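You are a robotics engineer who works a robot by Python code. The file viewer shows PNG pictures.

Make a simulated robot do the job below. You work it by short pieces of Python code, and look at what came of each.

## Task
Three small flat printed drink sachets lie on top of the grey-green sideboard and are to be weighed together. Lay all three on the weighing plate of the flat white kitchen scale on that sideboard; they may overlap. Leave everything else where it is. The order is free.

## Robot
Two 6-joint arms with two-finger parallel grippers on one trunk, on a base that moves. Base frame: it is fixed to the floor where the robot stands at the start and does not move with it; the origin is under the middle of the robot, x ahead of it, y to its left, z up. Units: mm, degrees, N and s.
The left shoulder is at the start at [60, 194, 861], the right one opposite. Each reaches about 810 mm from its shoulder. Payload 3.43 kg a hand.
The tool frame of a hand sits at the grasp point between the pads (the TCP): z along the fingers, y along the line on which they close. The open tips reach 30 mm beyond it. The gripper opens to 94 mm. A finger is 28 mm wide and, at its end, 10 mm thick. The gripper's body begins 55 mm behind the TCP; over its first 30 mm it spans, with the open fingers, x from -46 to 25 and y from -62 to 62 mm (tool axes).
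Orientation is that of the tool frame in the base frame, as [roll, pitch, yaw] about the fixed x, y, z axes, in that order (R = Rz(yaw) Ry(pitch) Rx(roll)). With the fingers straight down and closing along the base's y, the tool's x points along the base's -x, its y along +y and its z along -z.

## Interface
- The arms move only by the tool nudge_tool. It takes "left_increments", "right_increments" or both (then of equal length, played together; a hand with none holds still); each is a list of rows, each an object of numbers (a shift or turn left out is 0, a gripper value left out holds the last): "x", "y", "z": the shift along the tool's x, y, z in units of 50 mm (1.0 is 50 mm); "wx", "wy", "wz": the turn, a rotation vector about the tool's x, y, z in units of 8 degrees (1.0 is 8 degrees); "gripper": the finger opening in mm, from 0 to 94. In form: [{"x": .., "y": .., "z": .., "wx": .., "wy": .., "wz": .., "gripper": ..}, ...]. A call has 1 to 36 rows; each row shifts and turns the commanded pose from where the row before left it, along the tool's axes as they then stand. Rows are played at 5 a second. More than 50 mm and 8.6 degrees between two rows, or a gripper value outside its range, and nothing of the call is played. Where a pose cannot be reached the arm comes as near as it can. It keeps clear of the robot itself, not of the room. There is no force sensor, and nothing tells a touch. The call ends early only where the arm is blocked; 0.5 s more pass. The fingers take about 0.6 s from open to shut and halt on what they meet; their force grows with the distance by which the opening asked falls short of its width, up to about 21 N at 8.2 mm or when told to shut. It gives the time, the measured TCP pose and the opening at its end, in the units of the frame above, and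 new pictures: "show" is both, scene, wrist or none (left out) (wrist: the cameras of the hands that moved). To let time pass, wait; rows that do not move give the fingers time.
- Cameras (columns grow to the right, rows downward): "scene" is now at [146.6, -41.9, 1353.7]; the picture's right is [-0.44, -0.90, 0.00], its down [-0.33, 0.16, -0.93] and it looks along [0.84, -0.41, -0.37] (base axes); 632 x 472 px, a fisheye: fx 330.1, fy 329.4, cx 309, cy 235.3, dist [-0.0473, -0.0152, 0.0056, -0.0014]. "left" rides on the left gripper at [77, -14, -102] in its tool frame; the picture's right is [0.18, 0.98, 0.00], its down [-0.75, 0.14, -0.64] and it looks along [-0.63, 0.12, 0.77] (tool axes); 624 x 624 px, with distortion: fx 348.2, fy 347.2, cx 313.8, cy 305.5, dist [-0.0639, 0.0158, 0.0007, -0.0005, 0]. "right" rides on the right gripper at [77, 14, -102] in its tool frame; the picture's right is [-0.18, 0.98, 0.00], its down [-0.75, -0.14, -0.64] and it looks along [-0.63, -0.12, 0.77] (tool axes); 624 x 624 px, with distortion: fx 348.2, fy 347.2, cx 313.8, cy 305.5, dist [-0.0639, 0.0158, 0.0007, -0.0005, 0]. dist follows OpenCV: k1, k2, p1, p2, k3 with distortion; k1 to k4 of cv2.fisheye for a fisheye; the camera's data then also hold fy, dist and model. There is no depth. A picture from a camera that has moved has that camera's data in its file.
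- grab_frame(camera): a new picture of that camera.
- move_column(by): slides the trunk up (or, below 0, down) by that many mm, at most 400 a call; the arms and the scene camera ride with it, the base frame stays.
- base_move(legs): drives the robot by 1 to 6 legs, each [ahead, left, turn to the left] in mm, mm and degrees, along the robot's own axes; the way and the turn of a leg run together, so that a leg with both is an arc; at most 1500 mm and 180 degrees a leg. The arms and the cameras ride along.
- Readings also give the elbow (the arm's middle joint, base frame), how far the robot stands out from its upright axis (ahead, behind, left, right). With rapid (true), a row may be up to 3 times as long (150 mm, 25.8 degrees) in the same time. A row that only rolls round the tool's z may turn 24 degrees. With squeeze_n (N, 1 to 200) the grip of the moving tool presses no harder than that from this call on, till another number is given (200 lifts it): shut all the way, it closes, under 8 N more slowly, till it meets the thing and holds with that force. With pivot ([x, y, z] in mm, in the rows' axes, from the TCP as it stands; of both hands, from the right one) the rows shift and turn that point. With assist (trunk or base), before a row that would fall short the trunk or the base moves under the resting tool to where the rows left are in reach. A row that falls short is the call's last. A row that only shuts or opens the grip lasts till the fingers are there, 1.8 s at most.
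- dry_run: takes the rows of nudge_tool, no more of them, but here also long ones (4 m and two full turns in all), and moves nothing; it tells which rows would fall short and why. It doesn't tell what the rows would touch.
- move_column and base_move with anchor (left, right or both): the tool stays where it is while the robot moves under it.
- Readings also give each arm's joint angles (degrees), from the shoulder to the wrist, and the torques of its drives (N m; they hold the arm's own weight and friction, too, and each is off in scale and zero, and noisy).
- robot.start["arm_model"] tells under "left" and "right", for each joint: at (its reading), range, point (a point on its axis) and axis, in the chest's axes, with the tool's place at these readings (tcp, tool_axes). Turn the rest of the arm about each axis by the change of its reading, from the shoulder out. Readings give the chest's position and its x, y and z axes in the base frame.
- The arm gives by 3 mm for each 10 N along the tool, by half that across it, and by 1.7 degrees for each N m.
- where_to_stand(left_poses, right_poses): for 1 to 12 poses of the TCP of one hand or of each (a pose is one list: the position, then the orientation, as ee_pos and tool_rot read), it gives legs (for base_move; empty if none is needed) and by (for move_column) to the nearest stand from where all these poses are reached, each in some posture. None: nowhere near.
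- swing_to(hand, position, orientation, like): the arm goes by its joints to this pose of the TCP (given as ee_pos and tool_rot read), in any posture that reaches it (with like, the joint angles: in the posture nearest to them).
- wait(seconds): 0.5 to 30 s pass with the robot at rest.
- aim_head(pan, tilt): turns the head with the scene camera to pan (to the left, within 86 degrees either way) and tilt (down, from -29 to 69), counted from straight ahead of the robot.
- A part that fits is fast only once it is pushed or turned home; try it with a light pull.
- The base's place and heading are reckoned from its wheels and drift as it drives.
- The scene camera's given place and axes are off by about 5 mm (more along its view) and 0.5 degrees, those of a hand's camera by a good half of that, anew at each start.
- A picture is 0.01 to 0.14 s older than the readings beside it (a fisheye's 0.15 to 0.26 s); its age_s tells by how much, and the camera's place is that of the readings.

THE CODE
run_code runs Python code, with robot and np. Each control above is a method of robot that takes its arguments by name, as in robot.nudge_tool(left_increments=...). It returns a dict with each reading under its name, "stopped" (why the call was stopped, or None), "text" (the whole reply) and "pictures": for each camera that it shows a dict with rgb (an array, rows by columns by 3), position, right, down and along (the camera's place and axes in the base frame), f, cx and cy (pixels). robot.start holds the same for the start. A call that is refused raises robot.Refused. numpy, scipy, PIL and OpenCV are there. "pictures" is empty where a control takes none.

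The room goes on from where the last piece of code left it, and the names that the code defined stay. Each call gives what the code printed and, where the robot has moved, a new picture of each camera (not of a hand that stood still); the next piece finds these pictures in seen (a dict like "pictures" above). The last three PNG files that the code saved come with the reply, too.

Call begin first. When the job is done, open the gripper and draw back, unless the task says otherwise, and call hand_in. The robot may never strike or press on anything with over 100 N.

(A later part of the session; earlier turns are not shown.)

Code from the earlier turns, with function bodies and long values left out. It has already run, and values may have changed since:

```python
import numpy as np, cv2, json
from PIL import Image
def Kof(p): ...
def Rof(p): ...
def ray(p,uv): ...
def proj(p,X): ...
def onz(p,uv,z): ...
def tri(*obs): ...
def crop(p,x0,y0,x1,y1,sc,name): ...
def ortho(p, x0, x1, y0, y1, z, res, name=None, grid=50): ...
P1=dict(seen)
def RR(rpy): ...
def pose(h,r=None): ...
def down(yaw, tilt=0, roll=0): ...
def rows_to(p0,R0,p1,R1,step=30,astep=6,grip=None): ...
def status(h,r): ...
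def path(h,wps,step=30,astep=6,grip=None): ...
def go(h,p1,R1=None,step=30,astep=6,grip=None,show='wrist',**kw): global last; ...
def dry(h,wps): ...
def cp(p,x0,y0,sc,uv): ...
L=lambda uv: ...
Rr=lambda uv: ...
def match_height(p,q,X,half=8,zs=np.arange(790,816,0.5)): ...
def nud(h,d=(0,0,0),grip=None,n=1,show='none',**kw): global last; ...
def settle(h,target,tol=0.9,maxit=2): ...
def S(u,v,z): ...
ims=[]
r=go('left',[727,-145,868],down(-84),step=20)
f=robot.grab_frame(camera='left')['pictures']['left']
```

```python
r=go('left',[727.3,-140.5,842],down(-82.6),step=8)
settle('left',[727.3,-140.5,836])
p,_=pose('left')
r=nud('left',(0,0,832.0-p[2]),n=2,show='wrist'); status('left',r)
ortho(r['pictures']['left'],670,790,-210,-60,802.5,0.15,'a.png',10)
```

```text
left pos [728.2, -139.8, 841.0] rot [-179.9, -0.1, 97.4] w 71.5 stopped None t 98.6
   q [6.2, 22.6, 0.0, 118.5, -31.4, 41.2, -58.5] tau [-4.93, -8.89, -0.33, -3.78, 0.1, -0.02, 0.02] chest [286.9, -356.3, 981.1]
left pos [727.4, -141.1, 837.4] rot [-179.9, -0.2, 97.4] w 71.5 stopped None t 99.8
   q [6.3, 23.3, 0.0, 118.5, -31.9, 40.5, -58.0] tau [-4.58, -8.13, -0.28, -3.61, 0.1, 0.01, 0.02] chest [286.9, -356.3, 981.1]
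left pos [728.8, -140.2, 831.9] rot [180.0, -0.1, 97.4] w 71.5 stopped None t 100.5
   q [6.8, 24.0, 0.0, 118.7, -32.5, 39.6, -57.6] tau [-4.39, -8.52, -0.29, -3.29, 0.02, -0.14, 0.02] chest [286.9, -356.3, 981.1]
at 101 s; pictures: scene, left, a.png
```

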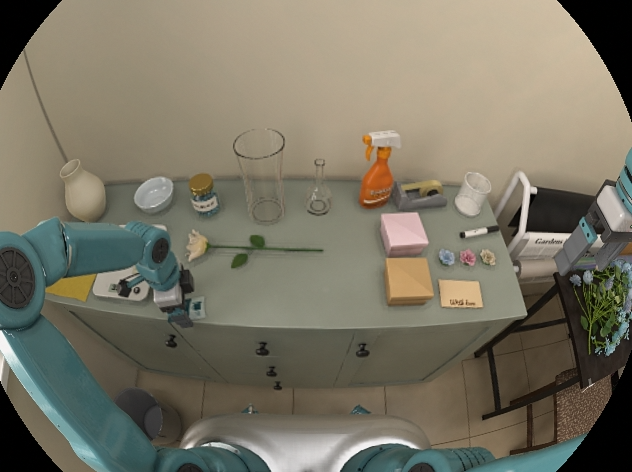

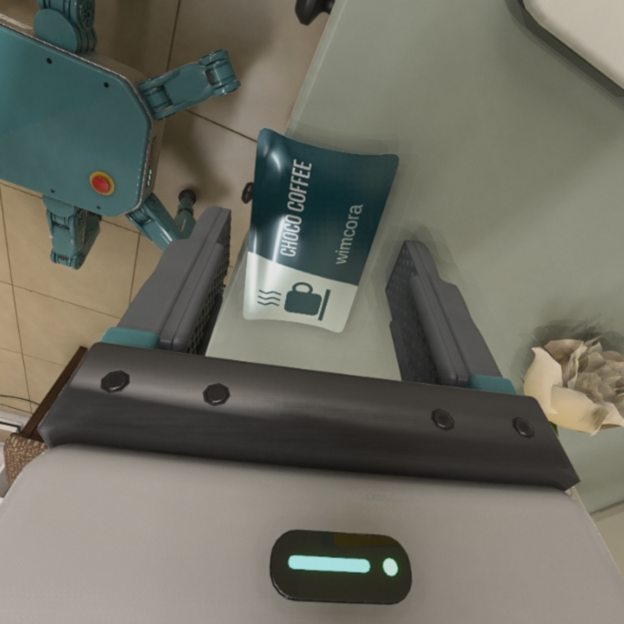

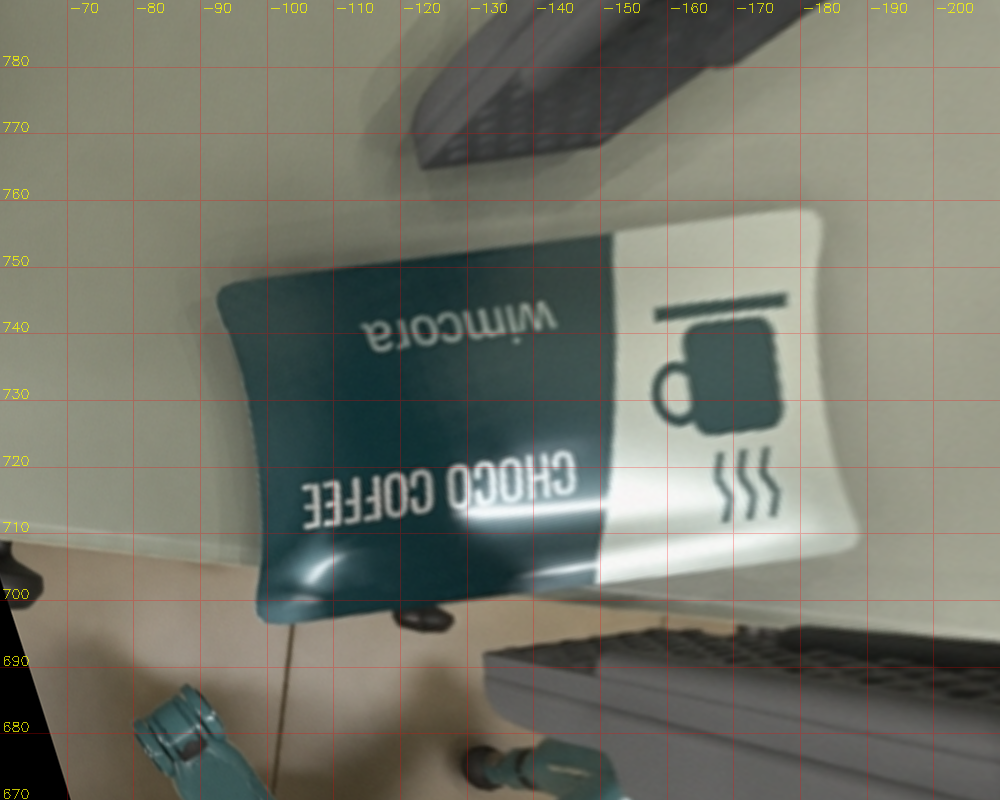

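```python
r=nud('left',(-1.3,0,-1.0)); status('left',r)
if r['left_ee_pos'][2]>831.2: r=nud('left',(0,0,-0.8)); status('left',r)
r=nud('left',grip=59); status('left',r)
r=nud('left',grip=40,squeeze_n=7); status('left',r)
r=nud('left',n=2,show='wrist'); g0=r['pictures']['left']; status('left',r)
```

```text
left pos [727.3, -140.5, 830.7] rot [180.0, -0.1, 97.4] w 71.5 stopped None t 101.1
   q [6.8, 24.0, 0.0, 119.1, -32.8, 39.2, -57.3] tau [-4.09, -8.79, -0.35, -3.14, 0.02, -0.04, 0.05] chest [286.8, -356.3, 981.1]
left pos [727.3, -140.4, 830.7] rot [180.0, -0.1, 97.4] w 59.6 stopped None t 101.9
   q [6.8, 23.9, 0.0, 119.2, -32.8, 39.2, -57.3] tau [-4.52, -8.46, -0.4, -3.3, 0.02, -0.06, 0.07] chest [286.9, -356.3, 981.1]
left pos [727.3, -140.5, 830.8] rot [180.0, -0.1, 97.4] w 51.8 stopped None t 102.9
   q [6.8, 23.9, 0.0, 119.2, -32.8, 39.2, -57.3] tau [-4.59, -8.72, -0.22, -3.35, 0.07, -0.05, 0.07] chest [286.9, -356.3, 981.1]
left pos [727.3, -140.5, 830.8] rot [180.0, -0.1, 97.4] w 51.8 stopped None t 103.4
   q [6.8, 23.9, 0.0, 119.2, -32.8, 39.2, -57.3] tau [-4.64, -8.54, -0.21, -3.42, 0.04, -0.08, 0.06] chest [286.9, -356.3, 981.1]
at 103 s; pictures: scene, left
```

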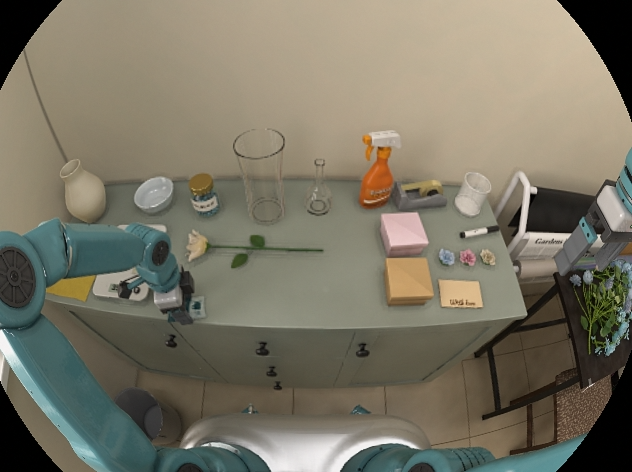

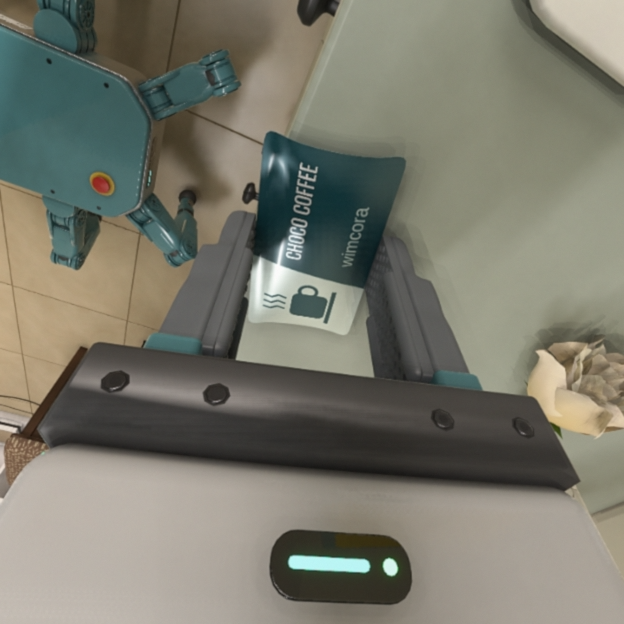

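```python
r=nud('left',(1,0,6),n=3); status('left',r)
r=nud('left',(20,0,16),n=4,show='wrist'); status('left',r)
Image.fromarray(np.hstack([g0['rgb'][100:380,160:480],r['pictures']['left']['rgb'][100:380,160:480]])).resize((1280,560),Image.BICUBIC).save('a.png')
```

```text
left pos [728.3, -139.6, 835.7] rot [180.0, -0.1, 97.4] w 51.8 stopped None t 104.5
   q [6.5, 23.3, 0.0, 118.8, -32.0, 40.2, -58.0] tau [-4.7, -8.81, -0.34, -3.65, 0.09, -0.03, 0.03] chest [286.8, -356.3, 981.1]
left pos [747.8, -139.4, 851.8] rot [180.0, -0.1, 97.4] w 51.8 stopped None t 105.6
   q [5.7, 23.9, 0.0, 113.3, -29.2, 44.6, -61.0] tau [-5.05, -8.54, -0.2, -3.92, 0.08, -0.02, 0.04] chest [287.1, -356.3, 981.1]
at 106 s; pictures: scene, left, a.png
```

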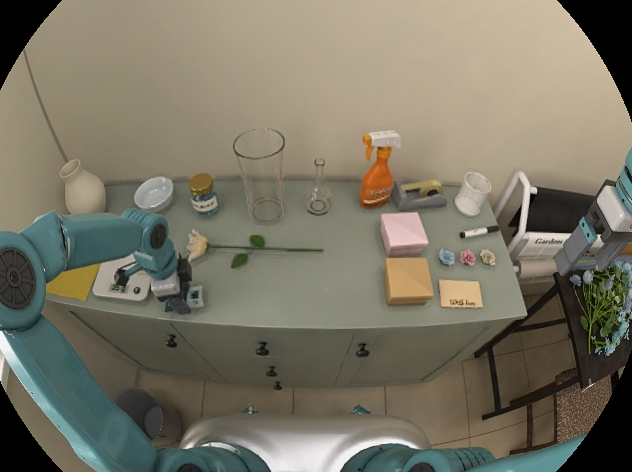

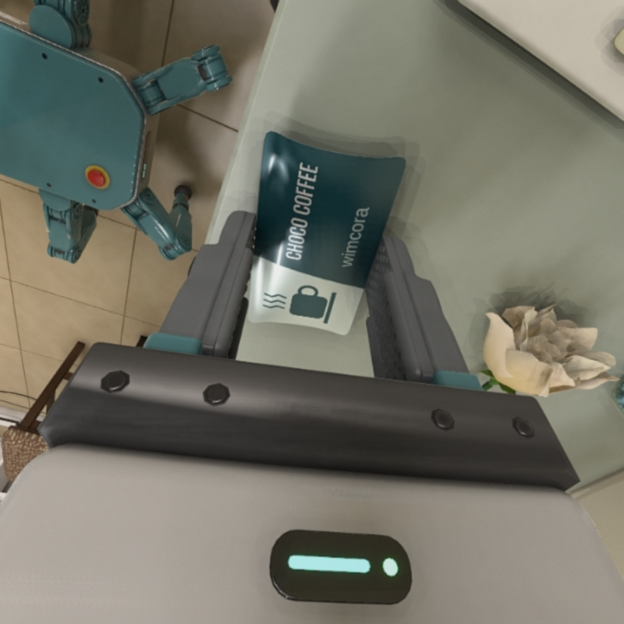

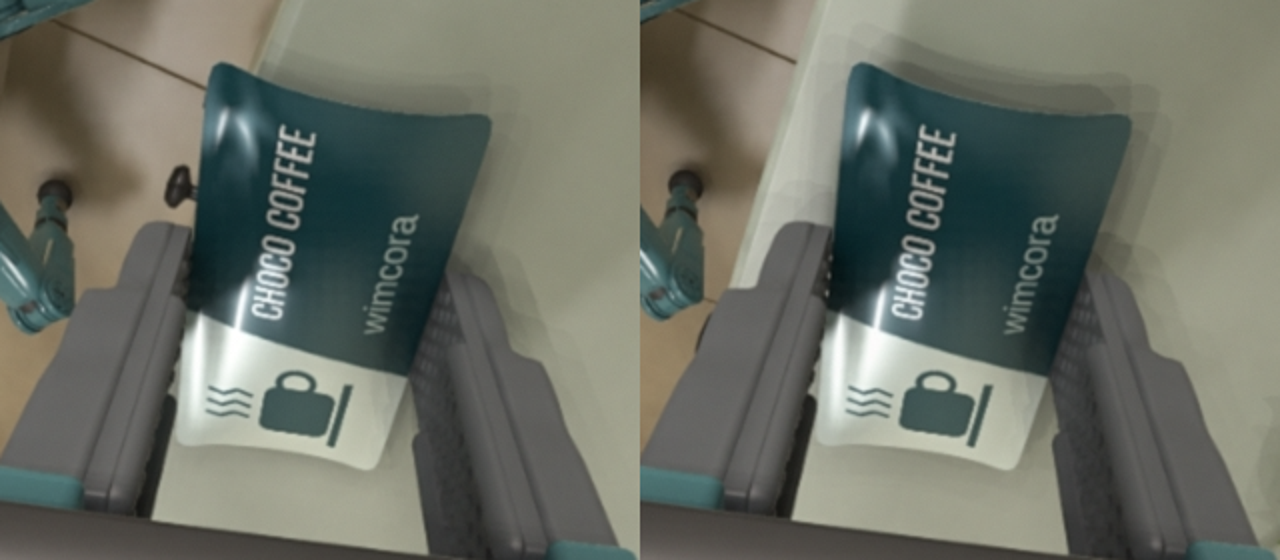

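```python
r=go('left',[765,-130,915],down(-86),step=20)
r=go('left',S(-17,23,915),down(-96.2),step=25)
r=go('left',S(-17,23,866),down(-96.2),step=12)
ortho(r['pictures']['left'],720,1000,-90,150,820,0.3,'a.png',20)
```

```text
left pos [765.5, -129.2, 915.7] rot [179.9, 0.0, 94.2] w 51.8 stopped None t 106.8
   q [3.8, 19.8, 0.0, 104.5, -24.2, 56.7, -70.1] tau [-4.36, -8.61, -0.17, -4.51, 0.03, -0.1, 0.08] chest [287.1, -356.3, 981.1]
left pos [845.8, 53.9, 914.6] rot [-179.9, 0.1, 83.8] w 51.8 stopped None t 109.2
   q [24.5, 36.5, 0.0, 63.0, -18.9, 73.1, -110.5] tau [-6.04, -13.47, -0.14, -5.12, -0.05, -0.2, 0.09] chest [286.6, -356.6, 981.1]
left pos [848.2, 55.2, 867.6] rot [179.7, -0.3, 83.7] w 51.8 stopped None t 110.6
   q [26.1, 39.0, 0.0, 67.9, -20.0, 65.0, -109.4] tau [-5.59, -13.97, -0.33, -4.86, 0.0, -0.1, 0.02] chest [286.5, -356.4, 981.1]
at 111 s; pictures: scene, left, a.png
```

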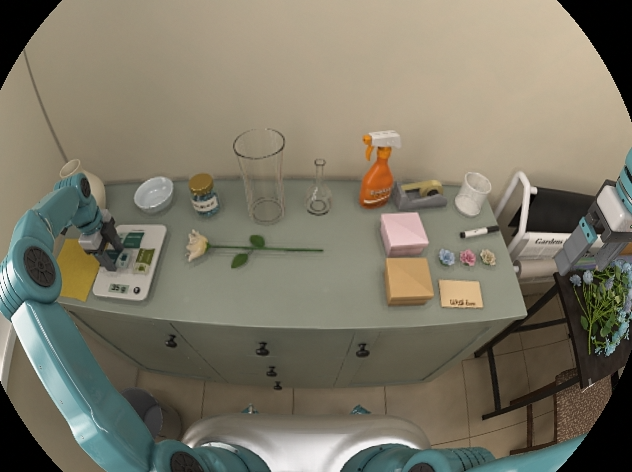

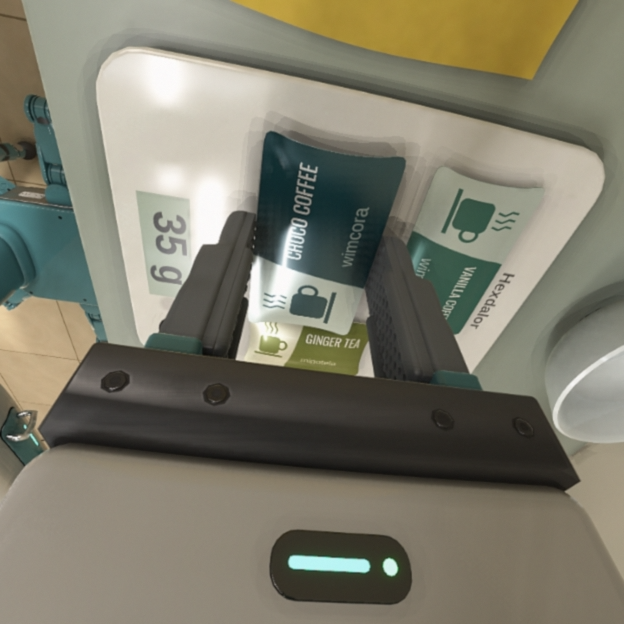

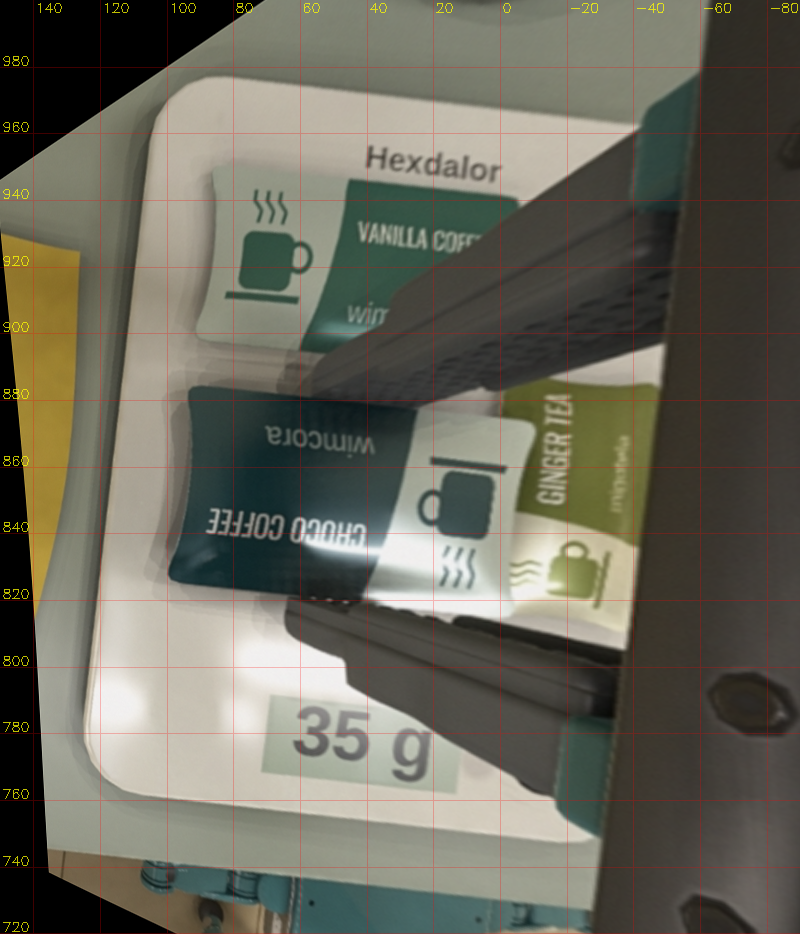

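```python
r=go('left',S(-17,23,856),down(-96.2),step=6)
settle('left',S(-17,23,853))
ims=[]
for d in (-1.5,-1.0):
    r=nud('left',(0,0,d)); r=nud('left',n=1,show='wrist'); status('left',r)
    ims.append(r['pictures']['left']['rgb'][60:400,80:560])
Image.fromarray(np.hstack(ims)).save('a.png')
```

```text
left pos [846.7, 55.0, 854.3] rot [-179.7, 0.3, 83.7] w 51.8 stopped None t 111.5
   q [26.7, 40.2, 0.0, 67.8, -19.8, 64.4, -109.6] tau [-5.7, -13.91, -0.33, -4.64, 0.03, -0.14, 0.09] chest [286.6, -356.4, 981.1]
left pos [848.9, 53.8, 853.4] rot [-179.7, 0.3, 83.7] w 51.8 stopped None t 112.6
   q [26.7, 40.3, 0.0, 67.9, -19.8, 64.2, -109.6] tau [-5.51, -14.37, -0.36, -4.66, 0.04, -0.12, 0.09] chest [287.1, -356.2, 981.1]
left pos [848.4, 55.3, 852.3] rot [-179.7, 0.3, 83.7] w 51.8 stopped None t 113.4
   q [26.7, 40.3, 0.0, 68.0, -19.9, 64.0, -109.6] tau [-5.71, -13.92, -0.36, -5.02, 0.03, -0.08, 0.07] chest [287.0, -356.3, 981.1]
left pos [848.2, 55.3, 850.7] rot [-179.7, 0.3, 83.7] w 51.8 stopped None t 114.2
   q [26.8, 40.4, 0.0, 68.1, -19.9, 63.9, -109.6] tau [-5.78, -13.84, -0.2, -4.98, 0.06, -0.11, 0.06] chest [286.9, -356.3, 981.1]
at 114 s; pictures: scene, left, a.png
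```

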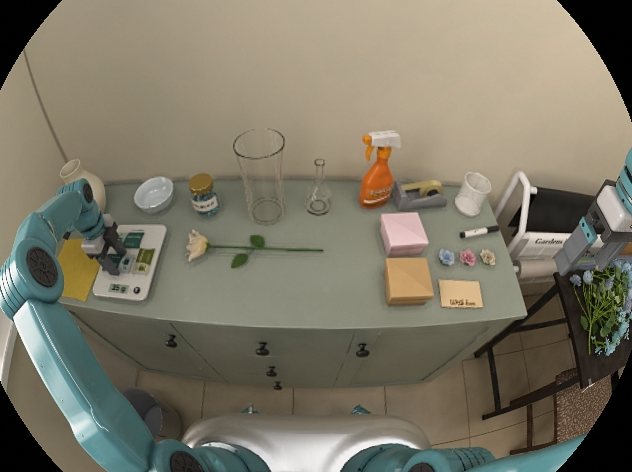

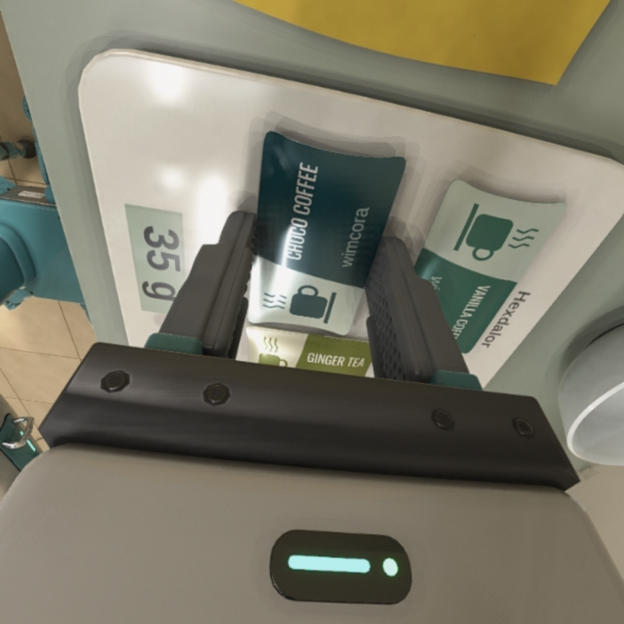

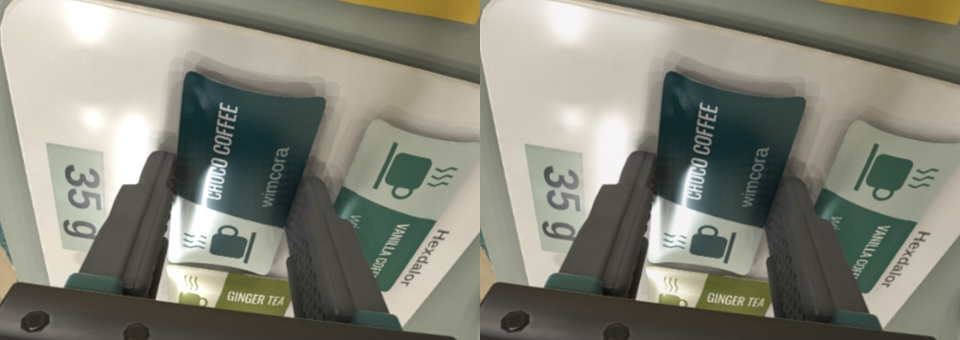

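```python
r=nud('left',(0,0,-1.4)); r=nud('left',n=2,show='wrist'); status('left',r)
Image.fromarray(r['pictures']['left']['rgb'][60:400,80:560]).save('a.png')
r=nud('left',grip=59); status('left',r)
r=nud('left',(0,0,15),n=3)
r=go('left',S(-17,10,935),down(-96.2),step=20)
```

```text
left pos [847.8, 55.6, 848.3] rot [-179.7, 0.3, 83.7] w 51.8 stopped None t 115.3
   q [26.8, 40.5, 0.0, 68.2, -19.9, 63.7, -109.5] tau [-5.67, -13.7, -0.4, -4.95, 0.04, -0.09, 0.06] chest [286.9, -356.3, 981.1]
left pos [847.8, 55.6, 848.4] rot [-179.7, 0.3, 83.7] w 58.7 stopped None t 115.9
   q [26.8, 40.5, 0.0, 68.2, -19.9, 63.7, -109.5] tau [-5.51, -13.73, -0.25, -5.02, 0.02, -0.11, 0.07] chest [286.9, -356.3, 981.1]
left pos [845.8, 43.2, 935.5] rot [-179.9, -0.2, 84.0] w 58.7 stopped None t 118.1
   q [22.4, 34.1, 0.0, 64.2, -19.4, 74.6, -108.5] tau [-5.18, -12.93, -0.12, -5.24, 0.08, -0.13, 0.04] chest [287.1, -356.1, 981.1]
at 118 s; pictures: scene, left, a.png
```

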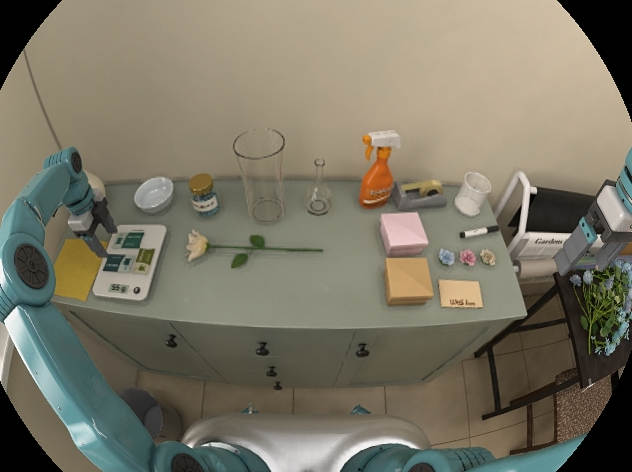

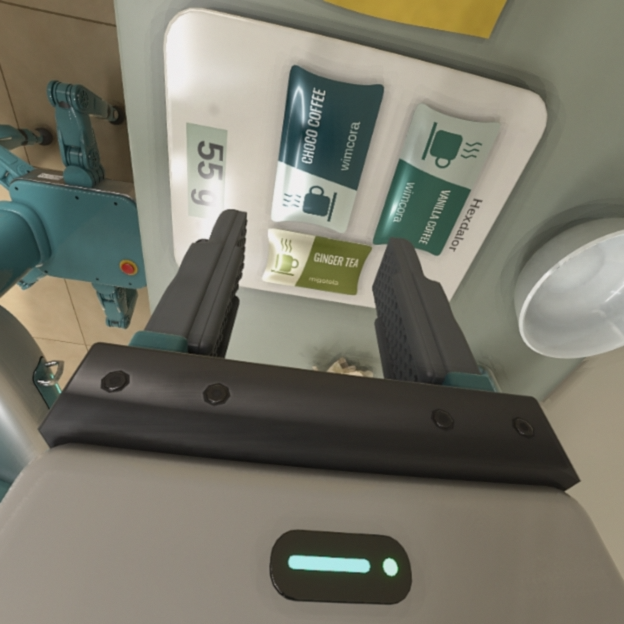

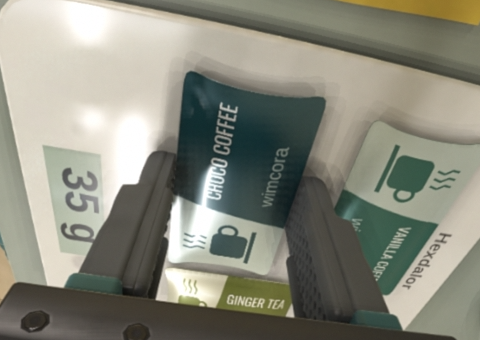

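```python
r=go('left',[830,-20,1040],down(-96),step=25,grip=94,squeeze_n=200)
ortho(r['pictures']['left'],720,1000,-90,150,820,0.3,'a.png',0)
r=go('left',[680,-180,1150],down(-20),step=30)
last=robot.wait(seconds=4)
sc=robot.grab_frame(camera='scene')['pictures']['scene']
fl=robot.grab_frame(camera='left')['pictures']['left']
A=ortho(P1['scene'],620,1180,-950,350,800,1.0,None,100);B=ortho(sc,620,1180,-950,350,800,1.0,None,100)
Image.fromarray(np.vstack([A,B])).save('b.png')
```

```text
left pos [830.2, -19.8, 1038.3] rot [179.9, 0.1, 84.0] w 93.4 stopped None t 119.7
   q [11.8, 26.7, 0.0, 61.2, -19.5, 87.9, -101.9] tau [-4.75, -10.43, -0.28, -5.4, 0.13, -0.06, 0.01] chest [286.8, -356.3, 981.1]
left pos [679.2, -180.1, 1151.4] rot [179.7, 0.1, 160.1] w 93.4 stopped None t 122.7
   q [-19.6, 2.8, 0.0, 85.7, -19.3, 97.9, 4.0] tau [-2.99, -4.19, -0.19, -4.82, 0.14, -0.13, 0.03] chest [287.2, -356.2, 981.1]
at 127 s; pictures: scene, left, a.png, b.png
```

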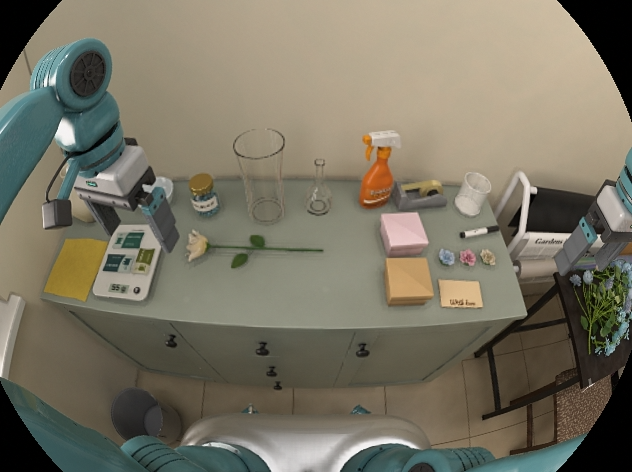

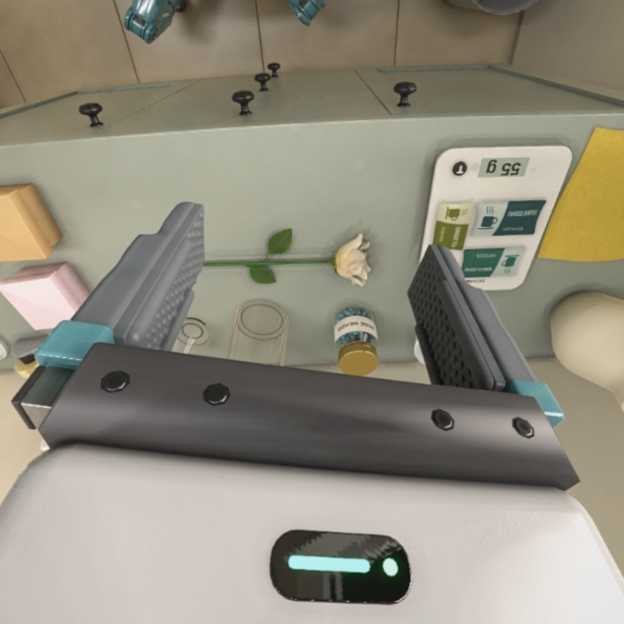

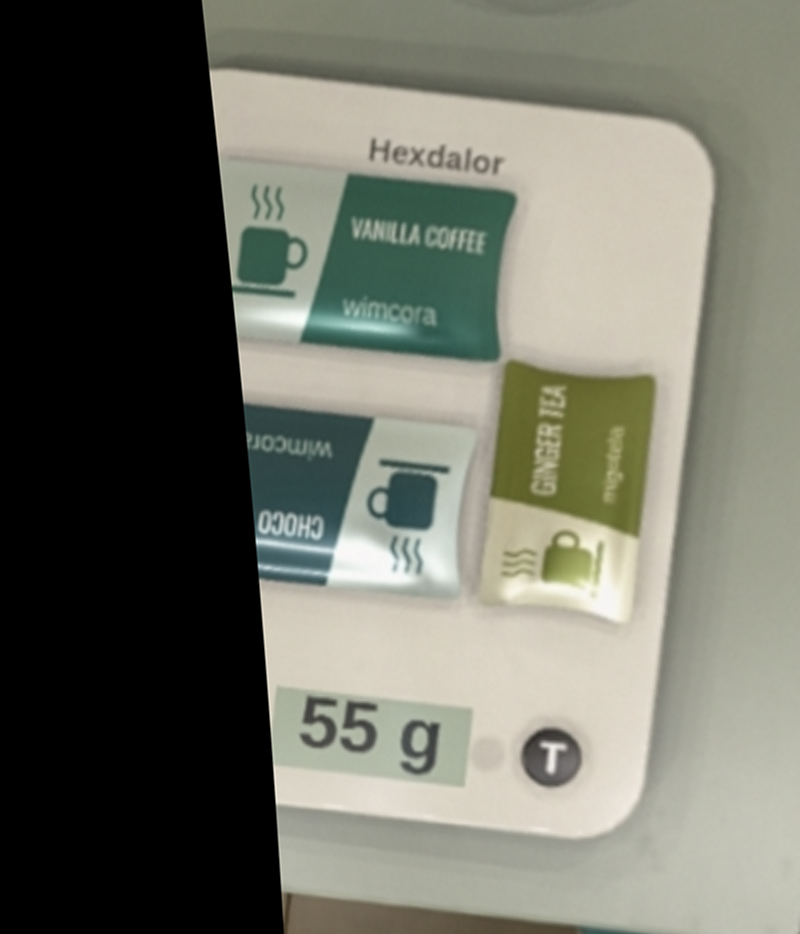

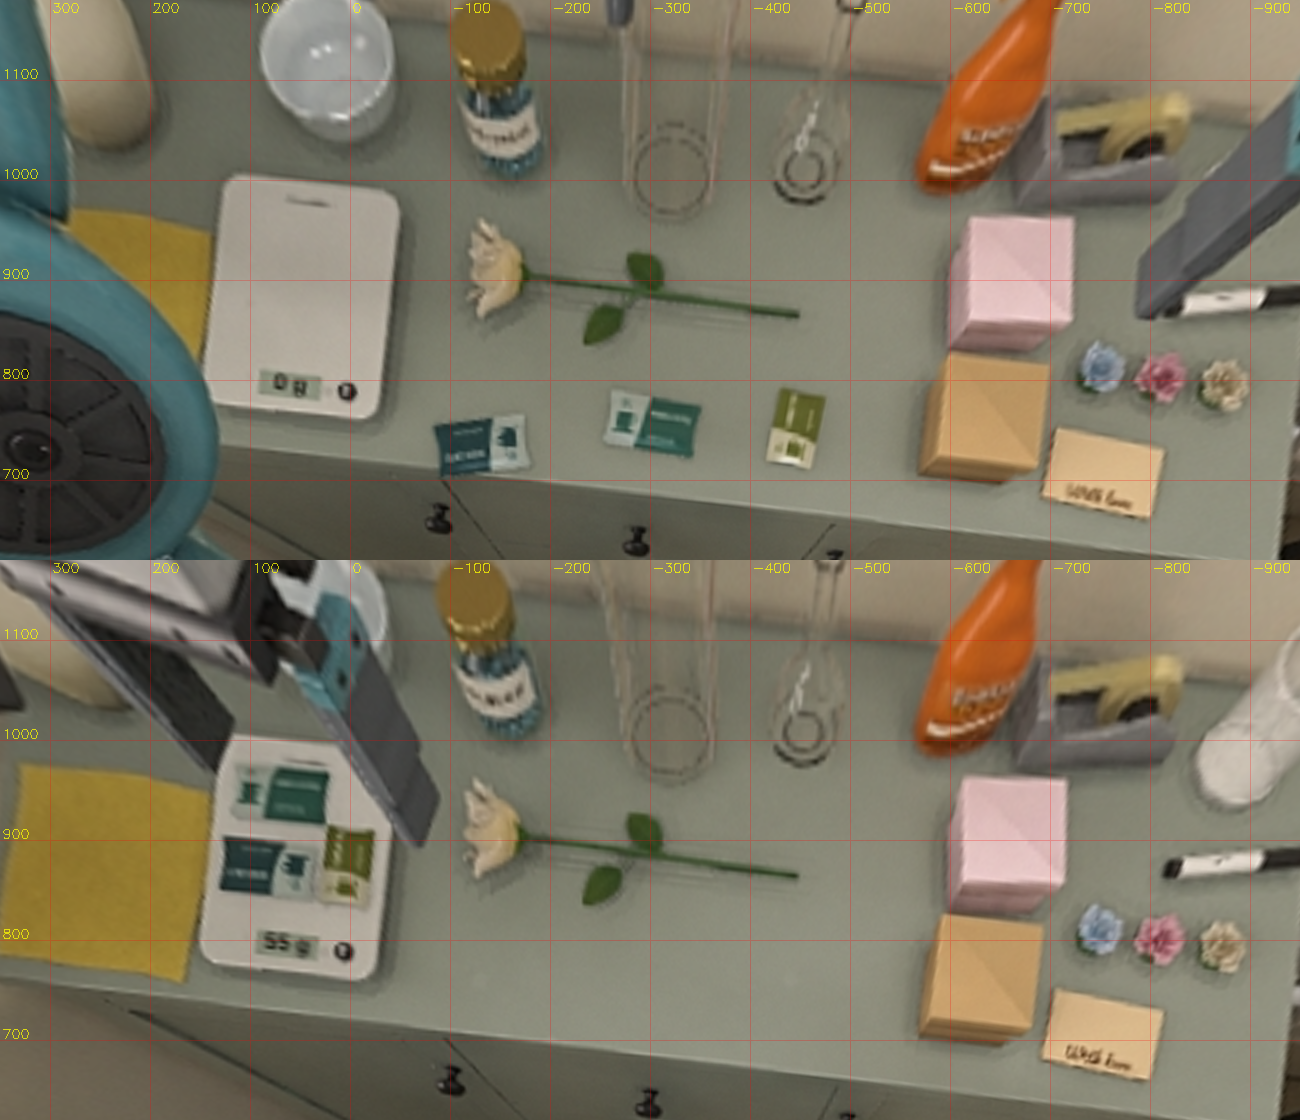

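Request:
hand_in()

```text
Handed in.
```

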